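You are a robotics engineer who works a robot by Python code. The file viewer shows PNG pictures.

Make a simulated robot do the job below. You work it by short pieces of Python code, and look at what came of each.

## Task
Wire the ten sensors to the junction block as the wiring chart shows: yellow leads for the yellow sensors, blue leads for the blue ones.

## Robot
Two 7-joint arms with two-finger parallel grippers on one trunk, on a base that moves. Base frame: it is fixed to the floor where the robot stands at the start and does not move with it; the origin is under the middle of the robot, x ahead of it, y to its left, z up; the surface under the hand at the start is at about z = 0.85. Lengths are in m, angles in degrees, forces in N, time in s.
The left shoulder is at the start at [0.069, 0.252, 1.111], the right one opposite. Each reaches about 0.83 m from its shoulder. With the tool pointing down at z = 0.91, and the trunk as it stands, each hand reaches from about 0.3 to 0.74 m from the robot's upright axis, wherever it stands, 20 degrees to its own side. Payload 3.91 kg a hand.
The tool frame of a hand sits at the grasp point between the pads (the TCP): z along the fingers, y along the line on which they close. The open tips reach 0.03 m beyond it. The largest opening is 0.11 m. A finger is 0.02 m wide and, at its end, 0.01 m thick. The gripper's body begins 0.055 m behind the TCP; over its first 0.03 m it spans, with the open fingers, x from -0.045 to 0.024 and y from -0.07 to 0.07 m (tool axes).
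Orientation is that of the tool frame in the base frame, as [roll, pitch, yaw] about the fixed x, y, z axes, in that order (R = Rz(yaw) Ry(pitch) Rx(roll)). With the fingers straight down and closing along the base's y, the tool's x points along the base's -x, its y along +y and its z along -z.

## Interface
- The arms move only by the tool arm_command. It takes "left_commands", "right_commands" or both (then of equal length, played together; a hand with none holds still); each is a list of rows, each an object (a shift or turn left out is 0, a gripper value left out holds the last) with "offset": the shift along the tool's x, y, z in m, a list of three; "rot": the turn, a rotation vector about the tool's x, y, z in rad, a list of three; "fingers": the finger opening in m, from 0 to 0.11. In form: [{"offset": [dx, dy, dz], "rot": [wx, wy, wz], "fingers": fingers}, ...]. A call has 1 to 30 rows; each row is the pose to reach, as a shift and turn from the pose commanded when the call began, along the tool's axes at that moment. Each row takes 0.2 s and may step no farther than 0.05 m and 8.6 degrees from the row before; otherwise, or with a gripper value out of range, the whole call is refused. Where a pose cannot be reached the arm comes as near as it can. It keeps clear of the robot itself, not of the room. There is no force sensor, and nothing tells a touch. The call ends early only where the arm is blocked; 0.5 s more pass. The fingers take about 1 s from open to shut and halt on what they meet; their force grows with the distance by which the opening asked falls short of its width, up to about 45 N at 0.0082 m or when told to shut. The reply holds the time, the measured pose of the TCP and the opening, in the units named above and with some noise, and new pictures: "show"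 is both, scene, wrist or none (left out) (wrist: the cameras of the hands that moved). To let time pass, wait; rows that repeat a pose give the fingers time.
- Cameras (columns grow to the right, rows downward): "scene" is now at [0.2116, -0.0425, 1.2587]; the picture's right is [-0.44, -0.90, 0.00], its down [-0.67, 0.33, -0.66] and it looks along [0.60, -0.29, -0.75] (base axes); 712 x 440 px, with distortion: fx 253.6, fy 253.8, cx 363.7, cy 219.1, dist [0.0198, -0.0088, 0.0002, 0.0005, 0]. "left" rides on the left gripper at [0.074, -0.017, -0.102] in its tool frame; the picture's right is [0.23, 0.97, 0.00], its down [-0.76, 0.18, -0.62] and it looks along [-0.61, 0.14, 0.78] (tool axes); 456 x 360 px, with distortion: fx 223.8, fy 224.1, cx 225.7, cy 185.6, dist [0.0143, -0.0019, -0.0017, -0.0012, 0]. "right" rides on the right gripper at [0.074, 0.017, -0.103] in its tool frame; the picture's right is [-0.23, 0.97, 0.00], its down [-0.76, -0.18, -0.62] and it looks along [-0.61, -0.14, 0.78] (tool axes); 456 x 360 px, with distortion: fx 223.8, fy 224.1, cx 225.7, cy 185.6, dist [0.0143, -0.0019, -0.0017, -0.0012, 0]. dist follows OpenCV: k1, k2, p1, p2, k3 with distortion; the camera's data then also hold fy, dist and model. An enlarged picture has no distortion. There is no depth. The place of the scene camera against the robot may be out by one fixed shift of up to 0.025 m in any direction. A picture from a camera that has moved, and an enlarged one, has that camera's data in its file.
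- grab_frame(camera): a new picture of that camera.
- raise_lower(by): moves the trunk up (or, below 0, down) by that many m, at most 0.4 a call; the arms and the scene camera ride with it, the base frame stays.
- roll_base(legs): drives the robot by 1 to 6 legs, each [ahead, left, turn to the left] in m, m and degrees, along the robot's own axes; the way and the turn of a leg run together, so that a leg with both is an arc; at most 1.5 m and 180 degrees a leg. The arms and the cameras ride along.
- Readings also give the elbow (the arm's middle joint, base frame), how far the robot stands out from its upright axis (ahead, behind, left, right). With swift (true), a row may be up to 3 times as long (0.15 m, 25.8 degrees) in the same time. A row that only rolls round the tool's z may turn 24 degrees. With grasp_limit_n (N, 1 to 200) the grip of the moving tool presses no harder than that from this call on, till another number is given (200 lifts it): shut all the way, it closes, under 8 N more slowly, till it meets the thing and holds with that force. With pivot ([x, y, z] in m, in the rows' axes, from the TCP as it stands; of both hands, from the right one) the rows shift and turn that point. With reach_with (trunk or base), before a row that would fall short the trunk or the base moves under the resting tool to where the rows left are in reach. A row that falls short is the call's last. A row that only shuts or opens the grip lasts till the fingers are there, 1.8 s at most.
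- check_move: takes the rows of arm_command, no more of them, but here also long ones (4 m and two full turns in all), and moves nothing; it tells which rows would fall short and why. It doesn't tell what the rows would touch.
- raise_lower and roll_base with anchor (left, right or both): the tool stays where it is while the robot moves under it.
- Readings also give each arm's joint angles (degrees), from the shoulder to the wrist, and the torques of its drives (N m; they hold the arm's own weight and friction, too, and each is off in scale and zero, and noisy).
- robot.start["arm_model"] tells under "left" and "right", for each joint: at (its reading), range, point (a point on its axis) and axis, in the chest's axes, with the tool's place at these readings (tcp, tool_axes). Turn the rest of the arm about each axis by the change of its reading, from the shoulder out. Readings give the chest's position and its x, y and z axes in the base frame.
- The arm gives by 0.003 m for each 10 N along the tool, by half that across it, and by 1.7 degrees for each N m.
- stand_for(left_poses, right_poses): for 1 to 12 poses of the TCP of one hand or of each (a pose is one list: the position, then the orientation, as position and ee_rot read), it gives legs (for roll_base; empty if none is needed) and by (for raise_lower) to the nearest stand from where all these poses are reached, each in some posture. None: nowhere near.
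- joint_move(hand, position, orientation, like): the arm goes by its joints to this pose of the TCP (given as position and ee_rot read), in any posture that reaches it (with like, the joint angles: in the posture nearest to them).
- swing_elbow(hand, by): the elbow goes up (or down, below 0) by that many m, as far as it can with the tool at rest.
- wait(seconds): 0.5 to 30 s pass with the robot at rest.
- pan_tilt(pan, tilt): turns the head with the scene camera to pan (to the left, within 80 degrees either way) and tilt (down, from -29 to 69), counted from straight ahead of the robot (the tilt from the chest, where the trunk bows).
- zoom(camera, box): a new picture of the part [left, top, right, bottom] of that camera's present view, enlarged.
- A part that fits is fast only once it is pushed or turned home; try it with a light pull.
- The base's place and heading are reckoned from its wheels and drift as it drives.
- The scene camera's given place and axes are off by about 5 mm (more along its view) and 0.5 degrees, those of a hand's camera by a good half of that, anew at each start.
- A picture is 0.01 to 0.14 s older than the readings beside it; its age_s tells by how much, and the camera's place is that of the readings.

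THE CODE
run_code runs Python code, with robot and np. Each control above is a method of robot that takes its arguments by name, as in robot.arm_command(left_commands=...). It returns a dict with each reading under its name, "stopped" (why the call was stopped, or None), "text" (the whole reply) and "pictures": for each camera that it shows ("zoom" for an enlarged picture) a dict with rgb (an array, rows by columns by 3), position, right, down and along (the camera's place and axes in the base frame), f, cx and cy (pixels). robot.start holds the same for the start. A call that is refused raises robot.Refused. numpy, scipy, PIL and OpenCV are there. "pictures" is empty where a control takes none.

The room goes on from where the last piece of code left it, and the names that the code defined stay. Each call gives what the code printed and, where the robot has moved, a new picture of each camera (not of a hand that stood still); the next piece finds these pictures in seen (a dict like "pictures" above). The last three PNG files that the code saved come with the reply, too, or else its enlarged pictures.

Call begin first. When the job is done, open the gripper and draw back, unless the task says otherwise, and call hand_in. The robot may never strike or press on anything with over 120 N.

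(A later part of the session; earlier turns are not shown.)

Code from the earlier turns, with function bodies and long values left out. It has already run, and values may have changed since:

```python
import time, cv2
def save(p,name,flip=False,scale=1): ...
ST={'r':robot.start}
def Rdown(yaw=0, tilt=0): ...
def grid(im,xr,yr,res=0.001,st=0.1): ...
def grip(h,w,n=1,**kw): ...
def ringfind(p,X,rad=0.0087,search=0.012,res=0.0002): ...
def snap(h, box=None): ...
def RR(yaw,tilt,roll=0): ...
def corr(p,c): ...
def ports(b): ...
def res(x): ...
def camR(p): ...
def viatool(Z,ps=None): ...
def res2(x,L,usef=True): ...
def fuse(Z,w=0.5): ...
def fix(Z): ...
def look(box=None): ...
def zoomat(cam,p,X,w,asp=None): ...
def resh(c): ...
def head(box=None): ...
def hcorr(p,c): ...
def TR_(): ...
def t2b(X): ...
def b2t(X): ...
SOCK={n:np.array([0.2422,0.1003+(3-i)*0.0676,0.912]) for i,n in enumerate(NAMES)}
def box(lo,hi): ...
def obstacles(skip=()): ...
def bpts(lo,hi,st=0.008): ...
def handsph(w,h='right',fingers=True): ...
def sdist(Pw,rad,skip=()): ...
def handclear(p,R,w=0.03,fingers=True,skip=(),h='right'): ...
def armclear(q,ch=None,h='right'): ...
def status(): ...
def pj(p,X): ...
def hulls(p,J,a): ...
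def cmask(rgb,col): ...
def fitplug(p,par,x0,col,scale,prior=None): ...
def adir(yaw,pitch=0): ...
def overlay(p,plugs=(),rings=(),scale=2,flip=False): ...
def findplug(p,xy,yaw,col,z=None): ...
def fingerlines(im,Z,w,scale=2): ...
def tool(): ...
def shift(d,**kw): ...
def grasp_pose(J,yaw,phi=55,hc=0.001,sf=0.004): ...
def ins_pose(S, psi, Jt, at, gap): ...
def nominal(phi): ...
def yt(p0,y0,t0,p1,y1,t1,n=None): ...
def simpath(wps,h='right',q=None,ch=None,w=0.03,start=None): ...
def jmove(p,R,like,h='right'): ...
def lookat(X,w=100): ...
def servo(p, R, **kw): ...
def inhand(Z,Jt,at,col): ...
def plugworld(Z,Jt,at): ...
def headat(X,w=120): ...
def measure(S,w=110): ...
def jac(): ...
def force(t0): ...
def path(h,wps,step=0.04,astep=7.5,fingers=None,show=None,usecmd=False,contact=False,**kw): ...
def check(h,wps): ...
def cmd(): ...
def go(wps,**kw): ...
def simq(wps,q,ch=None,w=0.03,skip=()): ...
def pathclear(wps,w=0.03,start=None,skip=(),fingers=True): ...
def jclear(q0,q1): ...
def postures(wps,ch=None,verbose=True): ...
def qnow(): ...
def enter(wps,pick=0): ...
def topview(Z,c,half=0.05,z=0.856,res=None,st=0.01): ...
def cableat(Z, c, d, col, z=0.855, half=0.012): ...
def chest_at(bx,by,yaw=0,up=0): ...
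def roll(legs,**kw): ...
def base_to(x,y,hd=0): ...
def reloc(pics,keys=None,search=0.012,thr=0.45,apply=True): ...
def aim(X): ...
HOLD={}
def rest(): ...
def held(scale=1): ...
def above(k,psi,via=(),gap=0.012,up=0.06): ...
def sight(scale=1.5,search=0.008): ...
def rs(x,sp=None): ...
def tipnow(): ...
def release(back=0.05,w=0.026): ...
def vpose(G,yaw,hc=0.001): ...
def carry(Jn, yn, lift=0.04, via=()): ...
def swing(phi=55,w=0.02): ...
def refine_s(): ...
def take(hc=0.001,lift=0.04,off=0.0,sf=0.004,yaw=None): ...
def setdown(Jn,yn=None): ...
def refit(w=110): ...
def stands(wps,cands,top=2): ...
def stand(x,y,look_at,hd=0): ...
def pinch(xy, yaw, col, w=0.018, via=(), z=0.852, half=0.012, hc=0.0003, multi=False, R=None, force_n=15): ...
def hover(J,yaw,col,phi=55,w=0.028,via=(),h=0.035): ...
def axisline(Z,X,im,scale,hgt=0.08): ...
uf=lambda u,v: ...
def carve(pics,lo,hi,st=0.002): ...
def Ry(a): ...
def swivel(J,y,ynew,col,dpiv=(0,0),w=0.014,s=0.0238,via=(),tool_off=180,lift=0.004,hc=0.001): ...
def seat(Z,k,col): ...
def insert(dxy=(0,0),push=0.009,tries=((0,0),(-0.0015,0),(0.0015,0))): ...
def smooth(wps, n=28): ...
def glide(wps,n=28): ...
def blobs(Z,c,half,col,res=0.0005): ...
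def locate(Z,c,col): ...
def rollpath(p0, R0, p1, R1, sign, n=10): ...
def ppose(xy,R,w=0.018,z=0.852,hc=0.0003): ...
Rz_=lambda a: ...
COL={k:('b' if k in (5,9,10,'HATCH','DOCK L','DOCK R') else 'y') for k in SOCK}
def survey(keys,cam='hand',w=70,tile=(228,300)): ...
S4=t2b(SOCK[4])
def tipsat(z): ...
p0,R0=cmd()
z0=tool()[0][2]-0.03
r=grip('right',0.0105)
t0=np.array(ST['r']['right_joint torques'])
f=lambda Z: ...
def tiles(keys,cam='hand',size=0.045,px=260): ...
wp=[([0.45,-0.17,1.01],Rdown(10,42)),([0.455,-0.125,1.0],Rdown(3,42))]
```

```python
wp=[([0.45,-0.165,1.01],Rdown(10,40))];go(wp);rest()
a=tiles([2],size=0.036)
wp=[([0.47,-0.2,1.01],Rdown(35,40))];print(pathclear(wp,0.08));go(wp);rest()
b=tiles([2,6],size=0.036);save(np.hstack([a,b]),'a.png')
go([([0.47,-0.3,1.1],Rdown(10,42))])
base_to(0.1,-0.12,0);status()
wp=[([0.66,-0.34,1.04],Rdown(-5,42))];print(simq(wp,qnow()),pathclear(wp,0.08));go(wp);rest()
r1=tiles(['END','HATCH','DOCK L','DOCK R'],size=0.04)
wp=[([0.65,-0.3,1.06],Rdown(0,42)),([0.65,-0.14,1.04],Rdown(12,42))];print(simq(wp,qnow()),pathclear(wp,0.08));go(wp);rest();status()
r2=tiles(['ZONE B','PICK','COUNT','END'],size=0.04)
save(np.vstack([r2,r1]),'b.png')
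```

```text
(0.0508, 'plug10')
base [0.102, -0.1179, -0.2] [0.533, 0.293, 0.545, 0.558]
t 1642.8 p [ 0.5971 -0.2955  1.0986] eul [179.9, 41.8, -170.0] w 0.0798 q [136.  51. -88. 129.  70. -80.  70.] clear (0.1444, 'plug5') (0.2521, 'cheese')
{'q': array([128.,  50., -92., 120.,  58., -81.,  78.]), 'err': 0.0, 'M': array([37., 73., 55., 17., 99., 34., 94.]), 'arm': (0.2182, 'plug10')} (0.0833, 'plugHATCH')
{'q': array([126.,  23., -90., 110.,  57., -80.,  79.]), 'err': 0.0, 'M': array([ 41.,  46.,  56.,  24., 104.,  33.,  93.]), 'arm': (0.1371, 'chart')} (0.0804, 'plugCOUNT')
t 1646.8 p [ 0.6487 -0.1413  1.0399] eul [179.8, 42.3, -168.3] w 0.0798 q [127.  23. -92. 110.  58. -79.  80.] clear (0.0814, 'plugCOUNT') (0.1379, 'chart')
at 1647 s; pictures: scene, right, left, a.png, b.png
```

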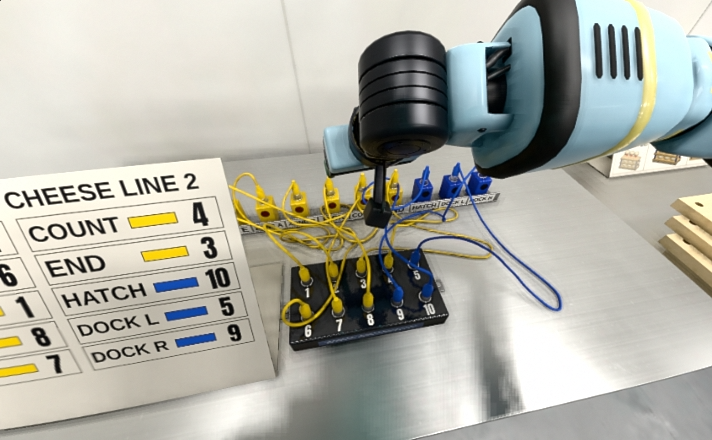

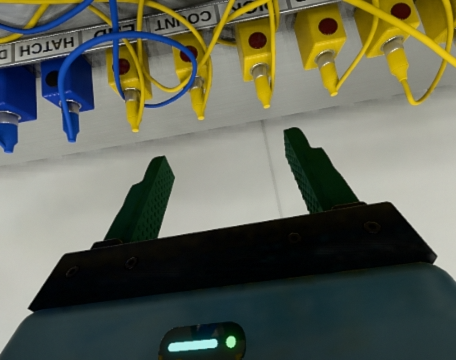

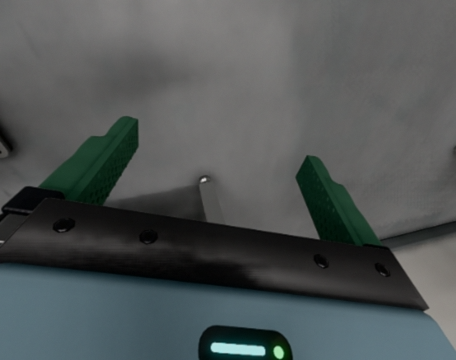

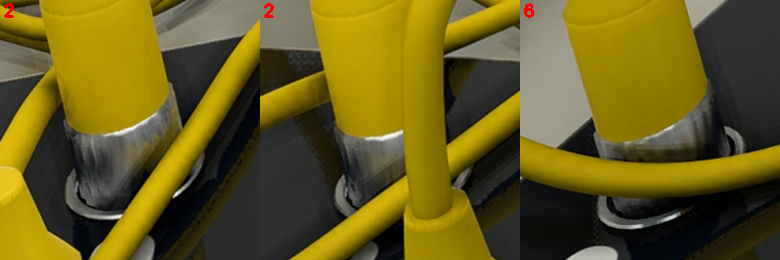

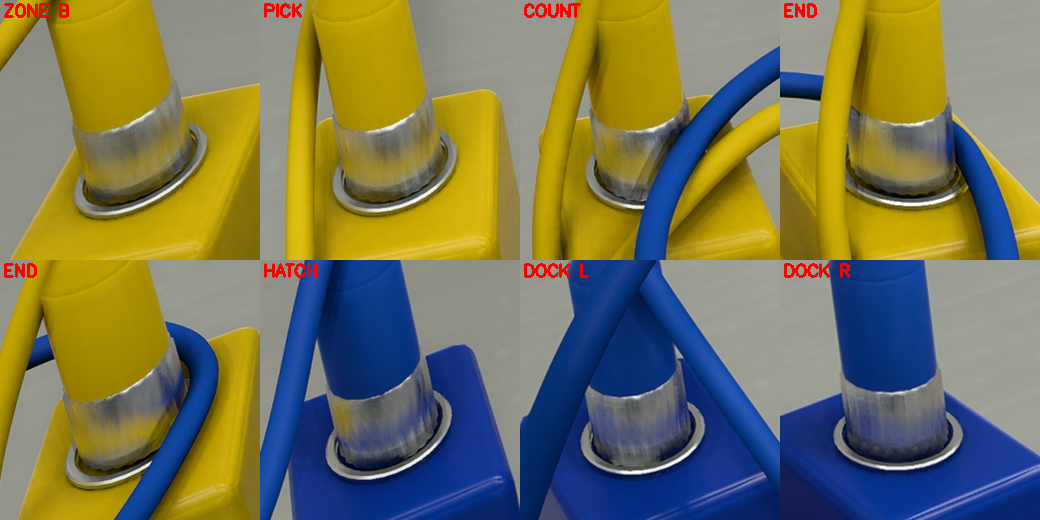

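```python
def strip(k,res=0.00007):
    S=t2b(SOCK[k]);X=S+[0,0,0.008];Z=lookat(X,61)
    d=Z['position']-S;h=d*[1,1,0];h/=np.linalg.norm(h);u=np.array([-h[1],h[0],0]);el=np.arctan2(d[2],np.linalg.norm(d[:2])-0.0075)
    zs=np.arange(0.018,-0.008,-res);ls=np.arange(-0.009,0.009,res)
    Pw=S+0.0075*h+ls[None,:,None]*u+zs[:,None,None]*np.array([0,0,1.])
    uv=pj(Z,Pw.reshape(-1,3)).reshape(len(zs),len(ls),2).astype(np.float32)
    im=cv2.remap(Z['rgb'],uv[...,0],uv[...,1],cv2.INTER_CUBIC)
    for z in range(-7,18):
        v=int(round((0.018-z/1000)/res));cv2.line(im,(0,v),(10 if z%5 else 22,v),(255,0,0),1)
        if z%5==0: cv2.putText(im,str(z),(24,v+4),0,0.4,(255,0,0),1)
    cv2.putText(im,'%s el%d'%(k,np.degrees(el)),(50,14),0,0.5,(255,0,0),2)
    return im,el
def strips(keys): return np.hstack([strip(k)[0] for k in keys])
wp=[([0.665,-0.14,1.025],Rdown(12,48))];print(simq(wp,qnow()),pathclear(wp,0.08));go(wp);rest()
save(strips(['ZONE B','PICK','COUNT','END']),'a.png')
wp=[([0.665,-0.16,1.04],Rdown(10,48)),([0.675,-0.26,1.04],Rdown(0,48)),([0.675,-0.27,1.03],Rdown(0,48))];print(simq(wp,qnow()),pathclear(wp,0.08));go(wp);rest()
save(strips(['COUNT','END','HATCH','DOCK L','DOCK R']),'b.png')
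```

```text
{'q': array([124.,  23., -94., 111.,  48., -77.,  82.]), 'err': 0.0, 'M': array([ 46.,  46.,  53.,  33., 116.,  38.,  90.]), 'arm': (0.1319, 'chart')} (0.059, 'plugCOUNT')
{'q': array([125.,  40., -94., 118.,  48., -79.,  82.]), 'err': 0.0, 'M': array([ 43.,  49.,  53.,  26., 114.,  35.,  89.]), 'arm': (0.1499, 'chart')} (0.0629, 'plugEND')
at 1650 s; pictures: scene, right, a.png, b.png
```

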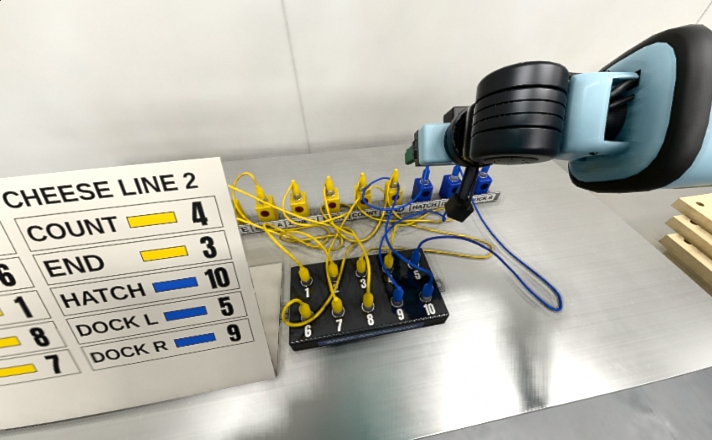

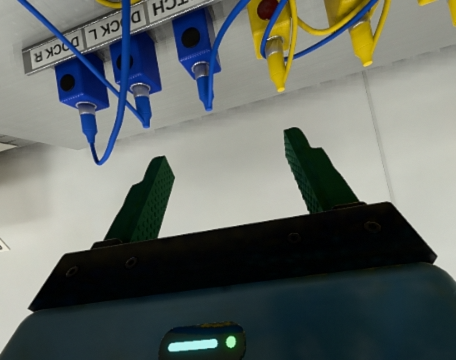

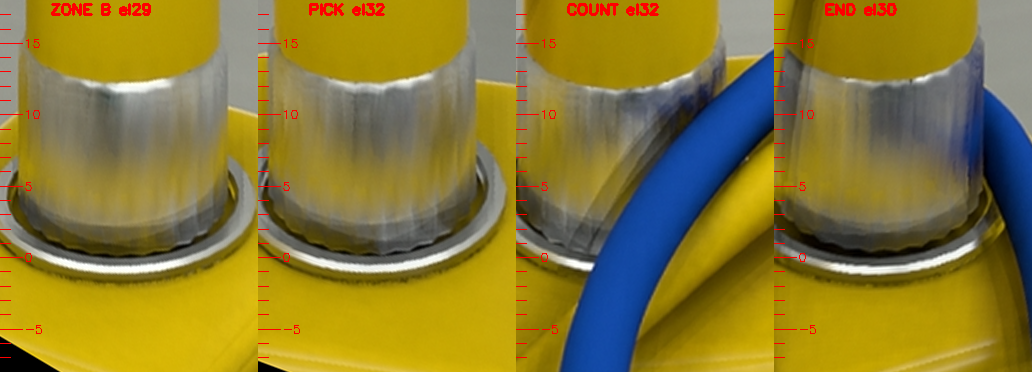

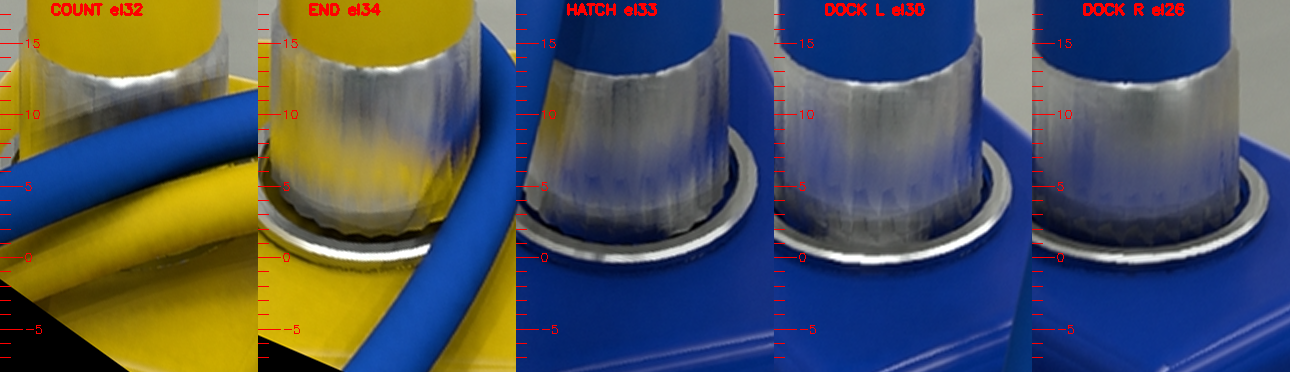

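```python
wp=[([0.675,-0.25,1.07],Rdown(5,48)),([0.68,-0.12,1.07],Rdown(35,46))];print(simq(wp,qnow()),pathclear(wp,0.08));go(wp,fingers=0.05);rest()
base_to(0.15,-0.04,0);status()
wp=[([0.715,0.0,1.06],Rdown(65,46)),([0.72,0.035,1.045],Rdown(75,46))];s=simq(wp,qnow());c=pathclear(wp,0.05);print(s,c)
assert s['arm'][0]>0.04 and c[0]>0.04
go(wp);rest();status()
save(strips(['INFEED','GATE','ZONE A','ZONE B']),'a.png')
```

```text
{'q': array([126.,  26., -87., 103.,  65., -62.,  50.]), 'err': 0.0, 'M': array([41., 49., 54., 27., 99., 37., 92.]), 'arm': (0.1718, 'chart')} (0.0738, 'plugEND')
base [0.1451, -0.0388, 0.1] [0.621, 0.293, 0.545, 0.431]
t 1654.3 p [ 0.7248 -0.0428  1.0725] eul [-180.0, 45.9, -145.3] w 0.0505 q [128.  27. -90. 104.  66. -60.  52.] clear (0.0719, 'chart') (0.1125, 'chart')
{'q': array([118.,  18., -82.,  85.,  97., -52., -10.]), 'err': 0.0, 'M': array([ 44.,  41.,  58.,  42.,  67.,  59., 130.]), 'arm': (0.1168, 'chart')} (0.0612, 'plugZONE A')
t 1656.6 p [0.7186 0.0346 1.0462] eul [179.8, 45.9, -105.0] w 0.0505 q [118.  18. -83.  85.  97. -52. -10.] clear (0.0625, 'plugZONE A') (0.119, 'chart')
at 1657 s; pictures: scene, right, left, a.png
```

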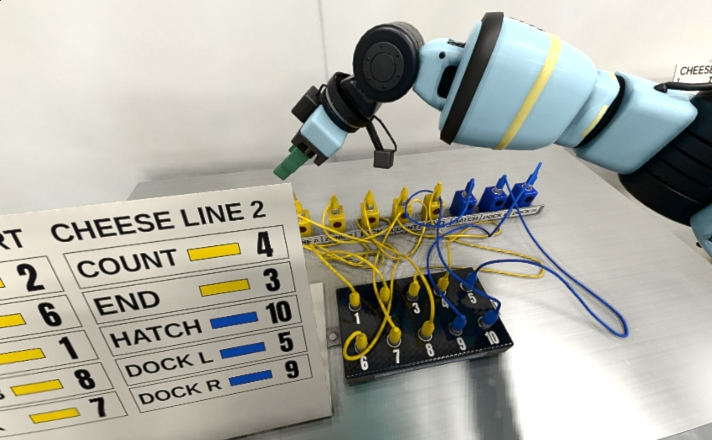

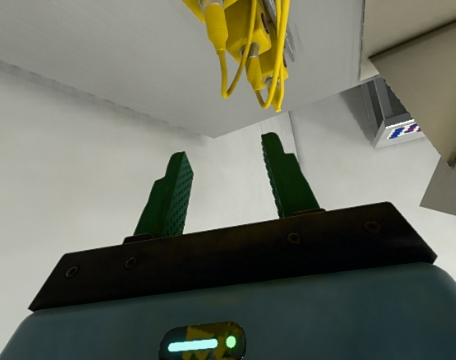

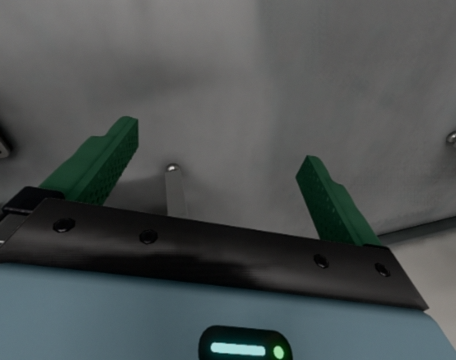

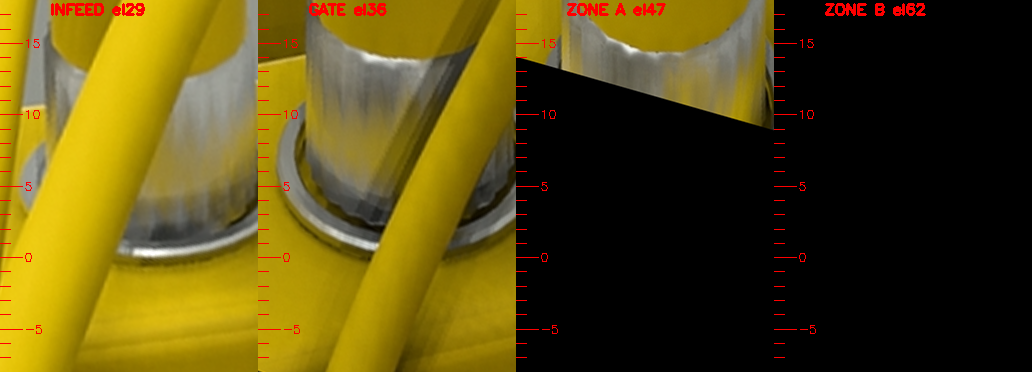

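```python
wp=[([0.70,-0.02,1.05],Rdown(55,44)),([0.685,-0.035,1.035],Rdown(48,44))];s=simq(wp,qnow());c=pathclear(wp,0.05);print(s,c)
assert s['arm'][0]>0.04 and c[0]>0.035
go(wp);rest();status()
save(strips(['INFEED','GATE','ZONE A','ZONE B']),'a.png')
wp=[([0.73,-0.08,1.08],Rdown(30,30)),([0.77,-0.13,1.09],Rdown(5,12))];s=simq(wp,qnow());c=pathclear(wp,0.05);print(s,c)
go(wp);rest();Z=look();save(topview(Z,(0.72,-0.11),0.2,z=0.945,st=0.05),'b.png')
```

```text
{'q': array([124.,  30., -90., 110.,  69., -55.,  40.]), 'err': 0.0, 'M': array([ 46.,  45.,  57.,  34.,  73.,  60., 132.]), 'arm': (0.1045, 'chart')} (0.0537, 'plugZONE B')
t 1658.7 p [ 0.6849 -0.0335  1.0348] eul [179.6, 44.2, -132.1] w 0.0505 q [126.  30. -93. 110.  70. -53.  41.] clear (0.0529, 'plugZONE B') (0.104, 'chart')
{'q': array([134.,  17., -92.,  69.,  95., -90.,  47.]), 'err': 0.0, 'M': array([ 36.,  40.,  55.,  38.,  69.,  25., 125.]), 'arm': (0.1175, 'chart')} (0.062, 'plugPICK')
at 1661 s; pictures: scene, right, a.png, b.png
```

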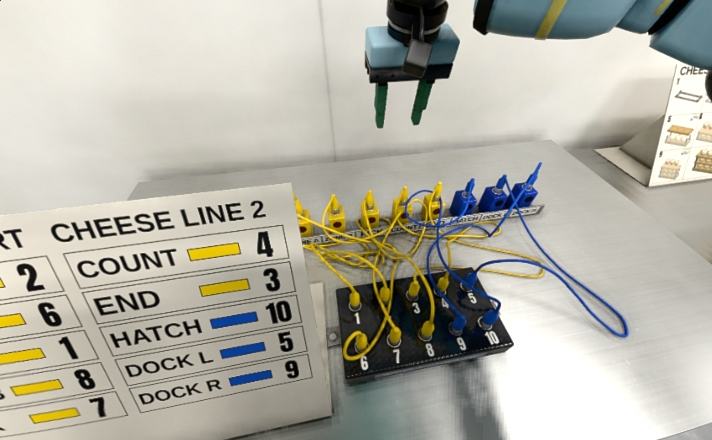

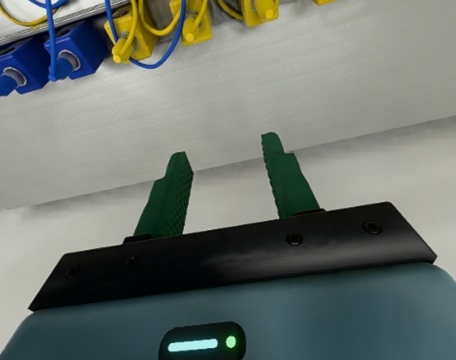

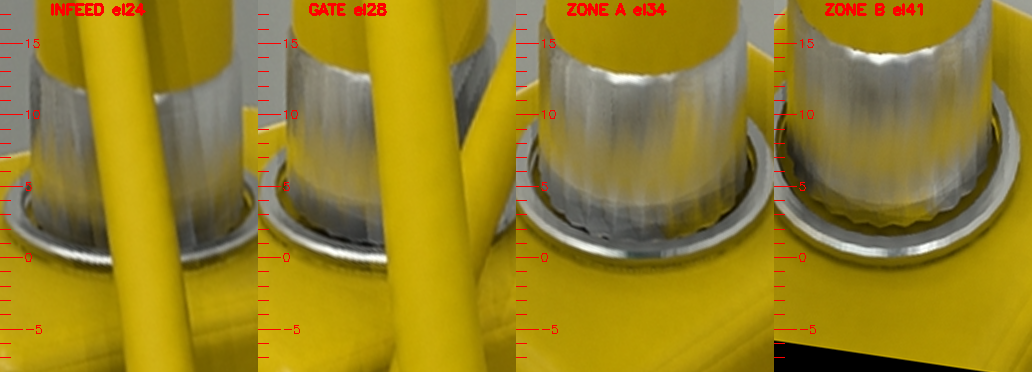

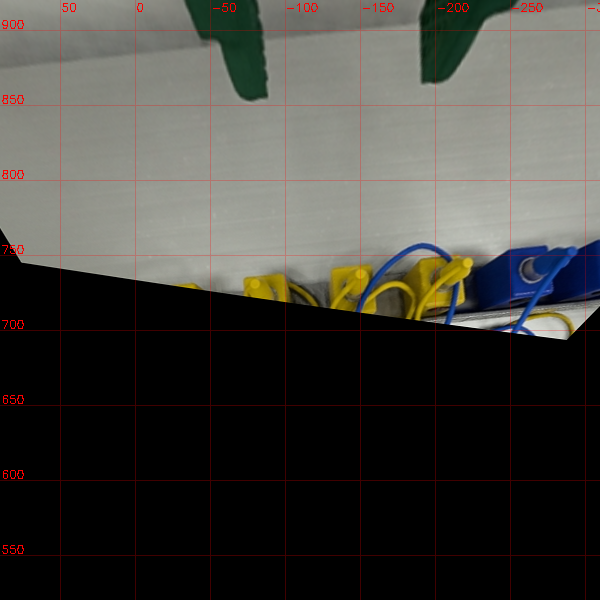

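```python
wp=[([0.72,-0.13,1.09],Rdown(5,3))];print(simq(wp,qnow()),pathclear(wp,0.05));go(wp);rest();status()
Z=look();save(np.ascontiguousarray(cv2.resize(Z['rgb'][::-1,::-1],None,fx=2.2,fy=2.2,interpolation=cv2.INTER_CUBIC)),'a.png')
im=topview(Z,(0.72,-0.11),0.2,z=0.945,st=0.05,res=0.0004);save(im[350:700],'b.png')
```

```text
{'q': array([136.,  19., -93.,  75., 104., -96.,  52.]), 'err': 0.0, 'M': array([ 34.,  41.,  54.,  69.,  60.,  19., 120.]), 'arm': (0.2104, 'chart')} (0.1031, 'plugCOUNT')
t 1662.8 p [ 0.7198 -0.1299  1.0887] eul [179.8, 3.0, -174.8] w 0.0505 q [136.  19. -93.  75. 104. -96.  52.] clear (0.1027, 'plugCOUNT') (0.2105, 'chart')
at 1663 s; pictures: scene, right, a.png, b.png
```

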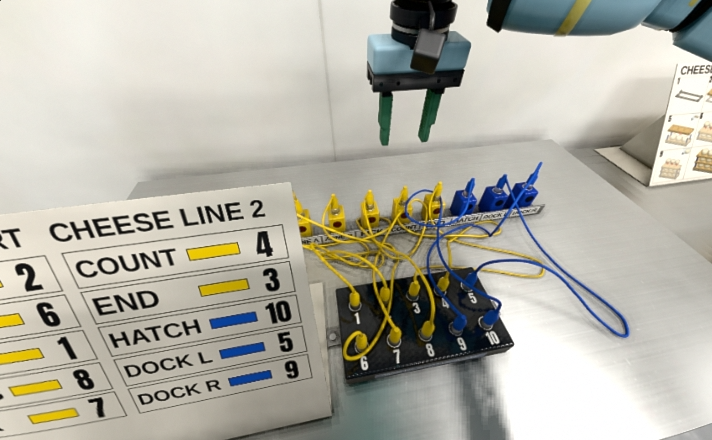

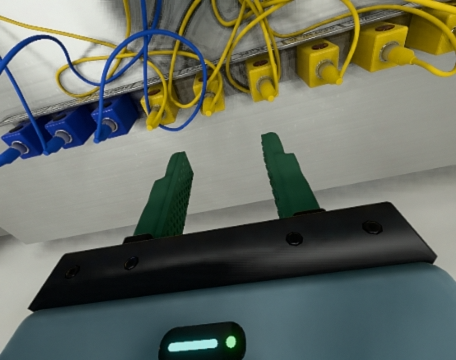

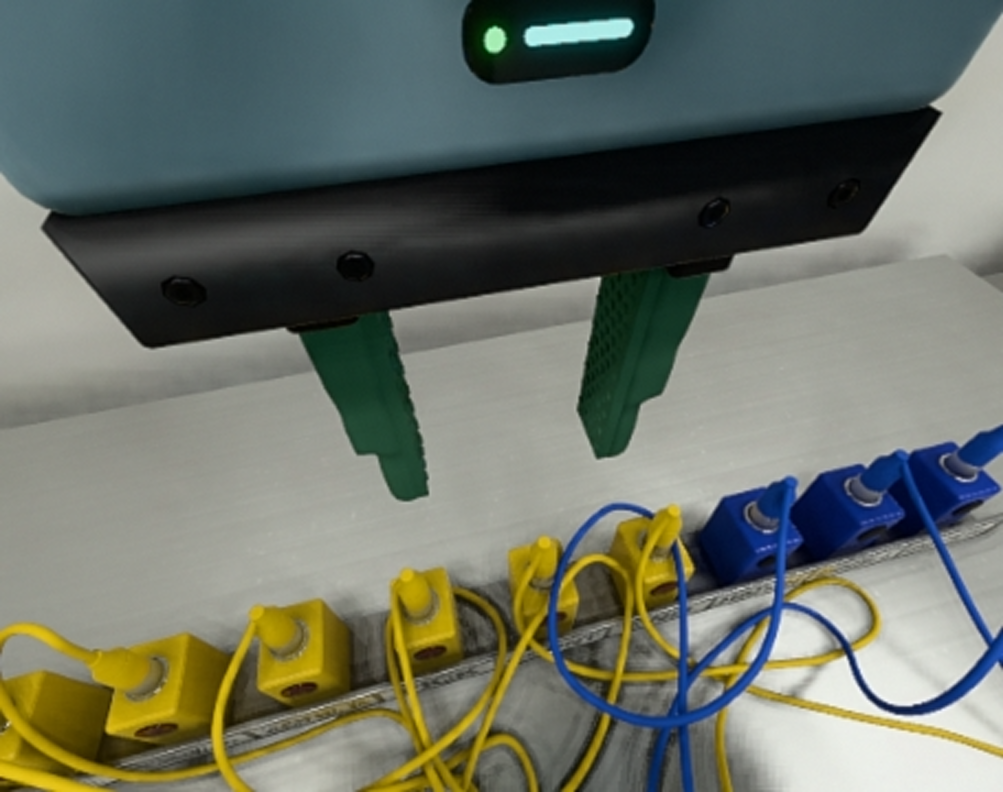

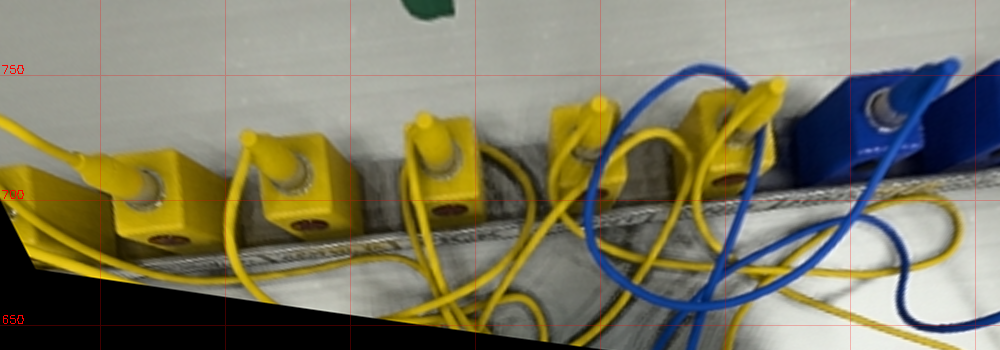

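```python
UP=np.array([0,0,-1.])
def straddle(k,psi,tilt=2,via=(),w=0.028):
    S=t2b(SOCK[k]);R=Rdown(psi,tilt);T=lambda C,z:np.r_[C[:2],S[2]+z]-0.03*R[:,2]
    wp=list(via)+[(T(S,0.11),R),(T(S,0.062),R)]
    s=simq(wp+[(T(S,0.03),R)],qnow());c=pathclear(wp,w);print(s,c)
    t=check('right',wp+[(T(S,0.02),R)])
    if s['arm'][0]<0.03 or c[0]<0.012 or not t.startswith('every'): raise RuntimeError(t)
    go(wp,fingers=w,step=0.03);rest();Z=lookat(S+[0,0,0.025],110)
    x,sc=fitplug(Z,lambda x:(S+[x[0],x[1],0.012],UP),[0,0],COL[k],np.array([0.001,0.001]));print('offset',(x*1000).round(1),round(sc,2))
    if np.hypot(*x)>0.005: x=np.zeros(2)
    C=S+[x[0],x[1],0];pf=tool()[0];servo(np.r_[T(C,0)[:2],pf[2]],R);servo(T(C,0.039),R,step=0.008);rest()
    Z=lookat(S+[0,0,0.028],130);HOLD.update(k=k,C=C);status()
    return overlay(Z,[(C+[0,0,0.012],UP)],[C],flip=True,scale=1.5)
def press(fmax=18,wgap=0.0105,w=0.028):
    S=HOLD['C'];grip('right',wgap,grasp_limit_n=200);rest();p0,R0=cmd()
    go([(p0+[0,0,-0.002],R0)],step=0.003,contact=True);rest();t0=np.array(ST['r']['right_joint torques']);log=[]
    for d in np.arange(0.006,0.0221,0.002):
        go([(p0+[0,0,-d],R0)],step=0.003,contact=True);rest();f=force(t0);z=tool()[0][2]-0.03-S[2]
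        log.append((round(d*1000),round(z*1000,1),f.round(1).tolist()))
        if f[2]>fmax or np.hypot(*f[:2])>12 or z<0.027: break
    print(log,ST['r']['right_grip_width'])
    go([(p0,R0)],step=0.005,contact=True);grip('right',w);shift([0,0,0.07],step=0.02)
p0,R0=cmd();S=t2b(SOCK['END'])
im=straddle('END',-30,via=yt(p0,5,3,S+[0,0,0.17],-30,2));save(im,'a.png');save(headat(S+[0,0,0.035],70),'b.png')
```

```text
{'q': array([ 128.,   29., -101.,   80.,   98.,  -86.,   80.]), 'err': 0.0, 'M': array([33., 44., 46., 64., 59., 19., 92.]), 'arm': (0.1568, 'plugEND')} (0.0195, 'plugEND')
offset [1.3 2.7] 1.09
t 1667.8 p [ 0.7406 -0.2168  0.9818] eul [179.7, 2.1, 149.9] w 0.0286 q [ 128.   29. -100.   80.   98.  -87.   80.] clear (0.0036, 'plugEND') (0.1662, 'plugEND')
at 1668 s; pictures: scene, right, a.png, b.png
```

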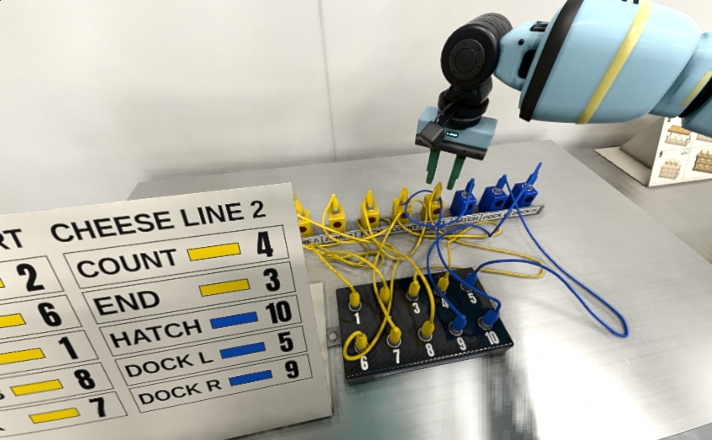

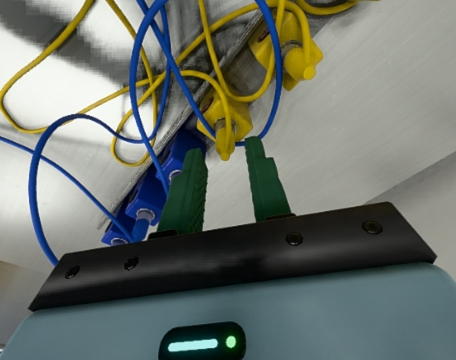

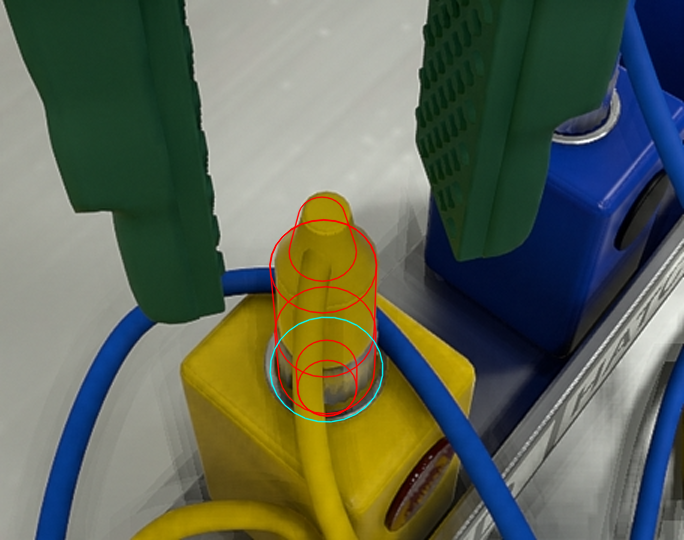

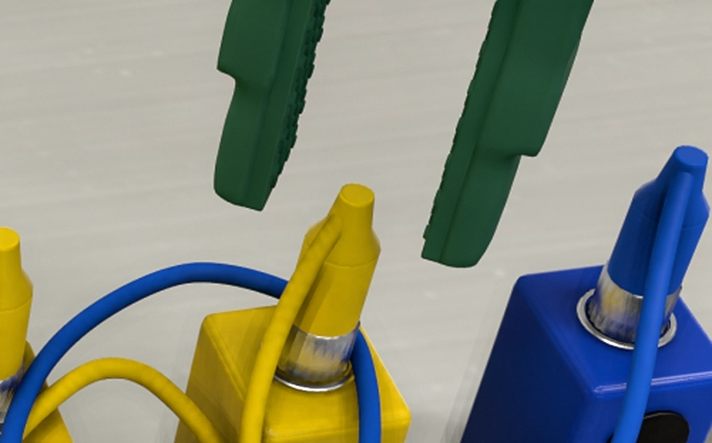

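```python
press()
p0,R0=cmd()
wp=yt(p0,-30,2,[0.70,-0.22,1.08],-5,30)+[([0.675,-0.25,1.035],Rdown(0,46))];print(simq(wp,qnow()),pathclear(wp,0.05));go(wp,fingers=0.05);rest()
save(strips(['COUNT','END','HATCH','DOCK L']),'a.png')
```

```text
[(6, np.float64(32.7), [0.0, -0.6, 0.1]), (8, np.float64(32.1), [-0.0, -0.5, 2.9]), (10, np.float64(32.0), [-0.8, -0.9, 5.9]), (12, np.float64(30.9), [-1.5, -1.3, 9.4]), (14, np.float64(31.2), [-0.4, -0.0, 11.3]), (16, np.float64(31.2), [-1.2, -2.8, 15.3]), (18, np.float64(30.5), [-1.8, -3.5, 19.2])] 0.0105
{'q': array([ 134.,   52., -101.,  129.,   53.,  -76.,   83.]), 'err': 0.0, 'M': array([30., 54., 46., 15., 66., 25., 89.]), 'arm': (0.1881, 'plug5')} (0.0666, 'plugEND')
at 1683 s; pictures: scene, right, a.png
```

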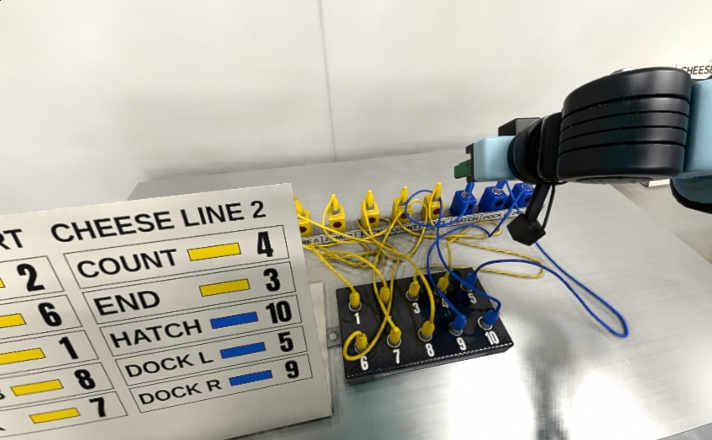

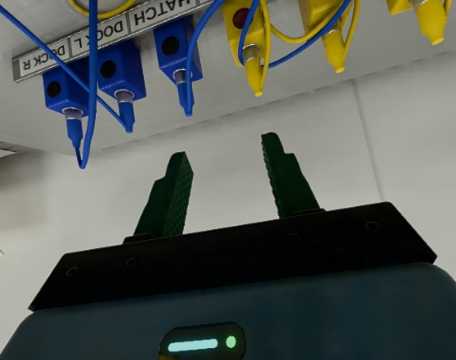

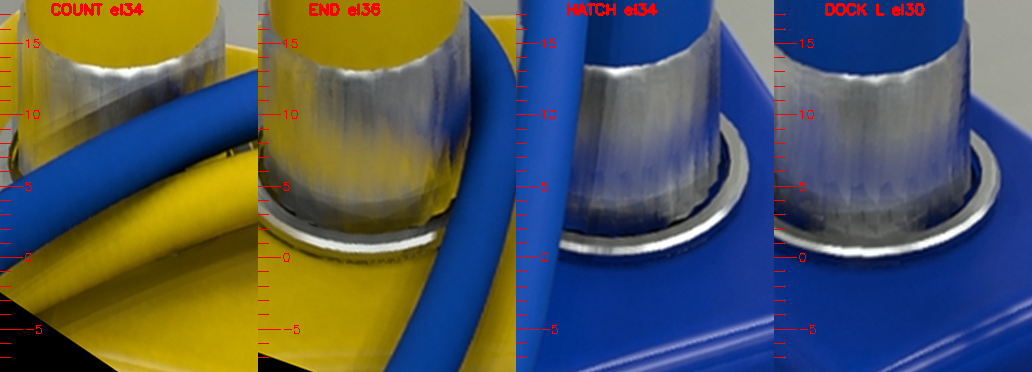

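```python
ims=[]
p0,R0=cmd();S=t2b(SOCK['HATCH'])
ims.append(straddle('HATCH',-10,via=yt(p0,0,46,S+[0,0,0.16],-10,2)));press()
p0,R0=cmd();S=t2b(SOCK['PICK'])
ims.append(straddle('PICK',-65,via=yt(p0,-10,2,S+[0,0,0.15],-65,2)));press()
p0,R0=cmd();S=t2b(SOCK['ZONE B'])
save(np.hstack(ims),'b.png')
im=straddle('ZONE B',-45,via=yt(p0,-65,2,S+[0,0,0.15],-45,2));save(im,'a.png')
```

```text
{'q': array([127.,  37., -99.,  80.,  96., -87.,  53.]), 'err': 0.0, 'M': array([33., 58., 46., 22., 63., 18., 94.]), 'arm': (0.1568, 'plugHATCH')} (0.0201, 'plugHATCH')
offset [0.3 2.9] 1.08
t 1687.8 p [ 0.7459 -0.2828  0.9817] eul [179.6, 1.9, 170.0] w 0.0282 q [ 130.   36. -103.   80.   99.  -85.   52.] clear (0.0033, 'plugHATCH') (0.1661, 'plugHATCH')
[(6, np.float64(31.8), [-0.3, -0.2, -0.0]), (8, np.float64(31.0), [-0.4, -1.0, 3.0]), (10, np.float64(30.9), [-0.8, -1.0, 5.2]), (12, np.float64(31.0), [-0.9, 0.1, 8.5]), (14, np.float64(30.7), [-0.3, -0.1, 12.0]), (16, np.float64(31.0), [-1.2, -0.7, 15.7]), (18, np.float64(31.0), [-2.1, -3.6, 19.8])] 0.0101
{'q': array([ 128.,   11., -102.,   71.,  102.,  -85.,  124.]), 'err': 0.0, 'M': array([34., 32., 45., 65., 56., 22., 48.]), 'arm': (0.1332, 'chart')} (0.02, 'plugPICK')
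offset [1.5 5. ] 1.19
t 1705.4 p [ 0.7251 -0.0821  0.9811] eul [179.9, 1.8, 115.1] w 0.0285 q [ 132.   10. -106.   71.  106.  -83.  123.] clear (0.0061, 'plugPICK') (0.1355, 'chart')
[(6, np.float64(33.1), [-0.5, -0.5, -1.3]), (8, np.float64(31.2), [-0.4, 0.1, -0.9]), (10, np.float64(30.9), [-0.1, 0.5, 2.2]), (12, np.float64(31.3), [-0.0, 0.0, 6.4]), (14, np.float64(31.5), [-0.9, -1.4, 10.5]), (16, np.float64(30.4), [-0.5, 0.5, 13.8]), (18, np.float64(30.4), [-1.1, 0.0, 16.1]), (20, np.float64(30.9), [-2.0, -2.7, 20.1])] 0.0105
{'q': array([ 128.,    0., -101.,   63.,  102.,  -86.,  107.]), 'err': 0.0, 'M': array([33., 22., 46., 56., 55., 22., 60.]), 'arm': (0.088, 'chart')} (0.0195, 'plugZONE B')
offset [1.4 4.8] 1.22
t 1722.8 p [ 0.7193 -0.0116  0.9813] eul [-179.9, 2.0, 135.0] w 0.0285 q [ 130.   -1. -103.   62.  105.  -85.  106.] clear (0.0026, 'plugZONE B') (0.0889, 'chart')
at 1723 s; pictures: scene, right, b.png, a.png
```

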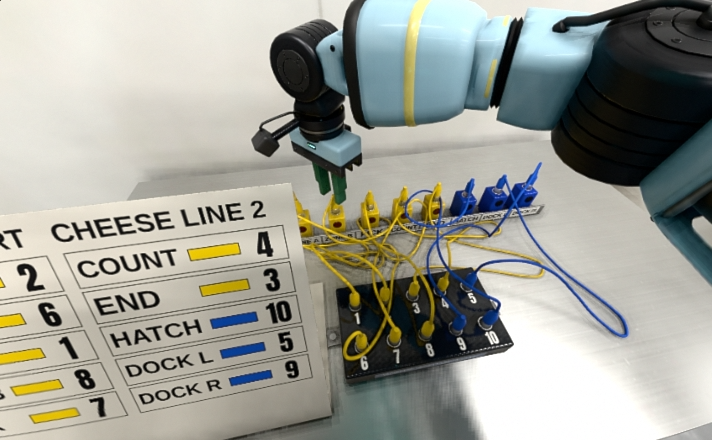

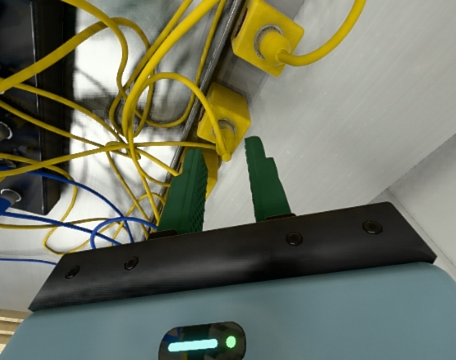

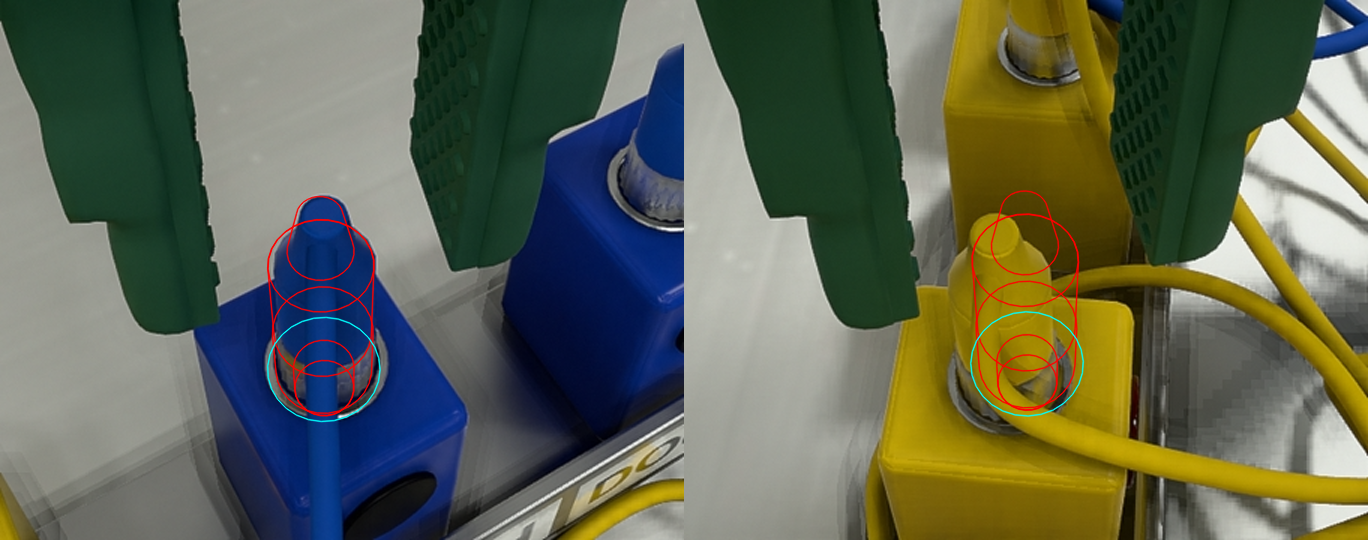

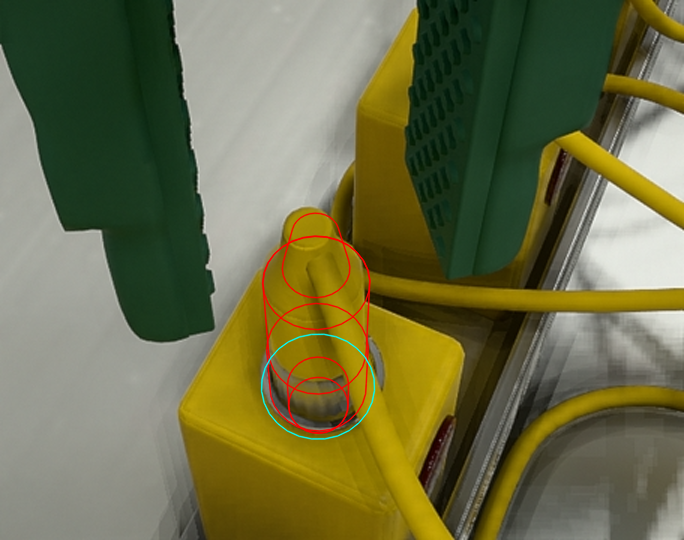

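```python
press();status()
for k,psi in (('ZONE A',90),('GATE',90),('GATE',60),('GATE',120)):
  for tl in (2,8):
    S=t2b(SOCK[k])+[0.001,0.005,0];R=Rdown(psi,tl);P=np.r_[S[:2],S[2]+0.03]-0.03*R[:,2]
    print(k,psi,tl,handclear(P,R,0.028,skip=(k,'plug'+k)))
    stands([(P+[0,0,0.09],R),(P,R)],[(0.145,-0.04),(0.2,-0.04),(0.2,0.04)],top=1)
```

```text
[(6, np.float64(33.1), [0.4, 0.9, -0.9]), (8, np.float64(31.4), [0.3, -0.2, 0.1]), (10, np.float64(31.2), [-0.4, -0.3, 3.7]), (12, np.float64(31.0), [-1.3, -0.5, 7.7]), (14, np.float64(30.8), [-0.8, -1.0, 11.2]), (16, np.float64(30.7), [-2.6, -2.0, 13.8]), (18, np.float64(30.7), [-3.1, -2.1, 17.5]), (20, np.float64(30.6), [-2.9, -2.2, 21.2])] 0.0106
t 1735.6 p [ 0.7188 -0.0115  1.053 ] eul [-179.8, 2.1, 135.0] w 0.0282 q [135.  -2. -99.  58. 108. -92. 103.] clear (0.0671, 'plugZONE B') (0.1172, 'chart')
ZONE A 90 2 (0.0446, 'GATE')
(0.145, -0.04) [([135, -14, -91, 41, 105, -97, -34], [127, -11, -95, 49, 101, -89, -30], 0.0, [38, 11, 52, 43, 60, 21, 140], 0.039, 20)]
(0.2, -0.04) [([137, -6, -90, 63, 108, -94, -20], [129, -5, -95, 69, 102, -86, -17], 0.0, [36, 18, 52, 64, 58, 24, 153], 0.0661, 28)]
(0.2, 0.04) [([137, 8, -91, 78, 108, -93, -19], [130, 9, -96, 84, 102, -85, -17], 0.0, [35, 32, 51, 60, 58, 25, 154], 0.0681, 35)]
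ZONE A 90 8 (0.045, 'plugGATE')
(0.145, -0.04) [([133, -8, -88, 49, 105, -93, -31], [125, -6, -92, 56, 100, -85, -29], 0.0, [39, 16, 55, 50, 61, 25, 142], 0.055, 26)]
(0.2, -0.04) [([134, -2, -87, 68, 106, -90, -18], [126, 0, -92, 74, 100, -83, -16], 0.0, [38, 22, 55, 69, 60, 27, 154], 0.0797, 32)]
(0.2, 0.04) [([134, 12, -87, 82, 107, -90, -18], [127, 13, -92, 87, 100, -82, -17], 0.0, [38, 36, 55, 57, 59, 28, 154], 0.0792, 35)]
GATE 90 2 (0.0446, 'INFEED')
(0.145, -0.04) []
(0.2, -0.04) [([136, -20, -89, 45, 106, -96, -24], [128, -18, -94, 53, 102, -88, -20], 0.0, [36, 4, 53, 46, 59, 22, 150], 0.0264, 0)]
(0.2, 0.04) [([137, -3, -90, 68, 108, -93, -18], [129, -2, -95, 73, 102, -86, -15], 0.0, [36, 20, 52, 68, 58, 24, 155], 0.0409, 30)]
GATE 90 8 (0.045, 'plugINFEED')
(0.145, -0.04) []
(0.2, -0.04) [([134, -15, -87, 53, 105, -91, -21], [126, -13, -92, 60, 100, -83, -18], 0.0, [38, 9, 55, 54, 60, 27, 153], 0.038, 17)]
(0.2, 0.04) [([134, 1, -87, 73, 106, -90, -17], [127, 2, -92, 78, 100, -82, -15], 0.0, [38, 25, 55, 66, 60, 28, 156], 0.0447, 35)]
GATE 60 2 (0.0343, 'plugINFEED')
(0.145, -0.04) []
(0.2, -0.04) [([137, -20, -89, 46, 106, -95, 7], [128, -18, -94, 54, 101, -88, 11], 0.0, [36, 4, 53, 47, 60, 22, 161], 0.0256, 0)]
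(0.2, 0.04) [([137, -3, -90, 69, 107, -93, 13], [129, -2, -95, 74, 101, -86, 15], 0.0, [35, 21, 52, 69, 59, 24, 157], 0.0398, 31)]
GATE 60 8 (0.0344, 'plugINFEED')
(0.145, -0.04) []
(0.2, -0.04) [([135, -14, -87, 57, 102, -90, 12], [127, -12, -92, 63, 97, -82, 16], 0.0, [38, 10, 55, 58, 63, 28, 156], 0.0307, 11)]
(0.2, 0.04) [([135, 1, -87, 76, 103, -89, 16], [127, 3, -93, 81, 96, -82, 19], 0.0, [38, 25, 54, 63, 63, 29, 153], 0.0369, 32)]
GATE 120 2 (0.0392, 'plugINFEED')
(0.145, -0.04) []
(0.2, -0.04) [([136, -21, -90, 43, -72, 96, 125], [129, -19, -96, 51, -76, 88, 129], 0.0, [36, 3, 51, 44, 88, 22, 43], 0.0265, -1)]
(0.2, 0.04) [([137, -4, -91, 67, 109, -94, -49], [129, -2, -95, 72, 103, -86, -46], 0.0, [36, 20, 52, 67, 57, 24, 124], 0.0411, 30)]
GATE 120 8 (0.0393, 'plugINFEED')
(0.145, -0.04) []
(0.2, -0.04) [([137, -18, -92, 46, -66, 92, 125], [129, -15, -97, 53, -70, 83, 127], 0.0, [36, 7, 50, 47, 94, 26, 45], 0.0421, 17)]
(0.2, 0.04) [([134, -1, -88, 68, 110, -92, -50], [127, 1, -93, 73, 104, -85, -48], 0.0, [38, 23, 54, 68, 56, 25, 123], 0.051, 33)]
at 1736 s; pictures: scene, right
```

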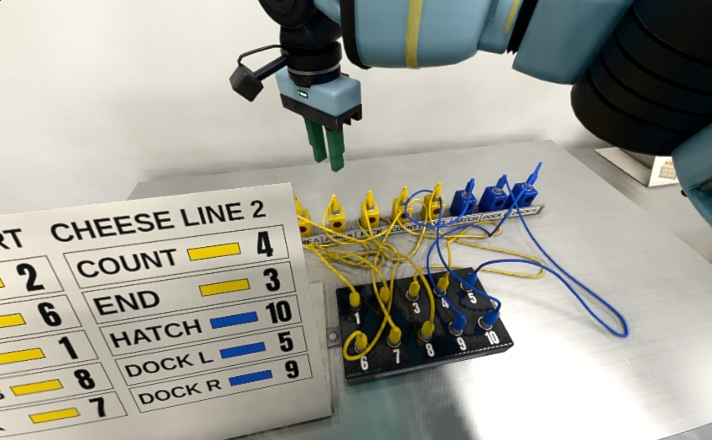

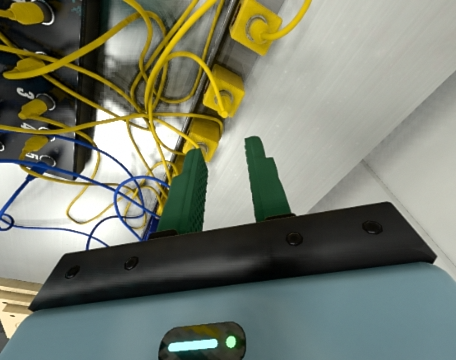

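```python
p0,R0=cmd();wp=yt(p0,-45,2,[0.72,-0.05,1.09],75,6);print(simq(wp,qnow()),pathclear(wp,0.03));go(wp)
base_to(0.205,0.04,0);status()
S=t2b(SOCK['GATE']);R=Rdown(78,6);wp=[(S+[0.0,-0.0,0.15],R)];s=simq(wp,qnow());print(s,pathclear(wp,0.03));assert s['arm'][0]>0.04
go(wp);rest();status()
Z=lookat(S+[0,0,0.025],200);x,sc=fitplug(Z,lambda x:(S+[x[0],x[1],0.012],UP),[0.001,0.004],'y',np.array([0.001,0.001]));print(x,sc)
save(overlay(Z,[(S+[x[0],x[1],0.012],UP)],[S+[x[0],x[1],0]],flip=True,scale=2),'a.png')
```

```text
{'q': array([133.,   8., -89.,  66., 105., -94., -16.]), 'err': 0.0, 'M': array([35., 22., 49., 57., 57., 21., 77.]), 'arm': (0.1196, 'chart')} (0.0686, 'plugZONE B')
base [0.2031, 0.0379, -0.2] [0.631, 0.293, 0.545, 0.34]
t 1741.8 p [0.778  0.0273 1.0894] eul [-180.0, 6.1, -105.1] w 0.0282 q [133.   9. -88.  66. 104. -94. -16.] clear (0.1095, 'plugZONE A') (0.1509, 'chart')
{'q': array([133.,   0., -89.,  74., 105., -89.,  -3.]), 'err': 0.0, 'M': array([ 37.,  23.,  58.,  67.,  59.,  22., 160.]), 'arm': (0.0897, 'chart')} (0.0764, 'plugGATE')
t 1743.5 p [0.7044 0.1196 1.0642] eul [-180.0, 6.1, -102.0] w 0.0282 q [132.   0. -89.  74. 104. -89.  -3.] clear (0.0775, 'plugGATE') (0.0894, 'chart')
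[0.0003 0.002 ] 1.3348312377929688
at 1743 s; pictures: scene, right, left, a.png
```

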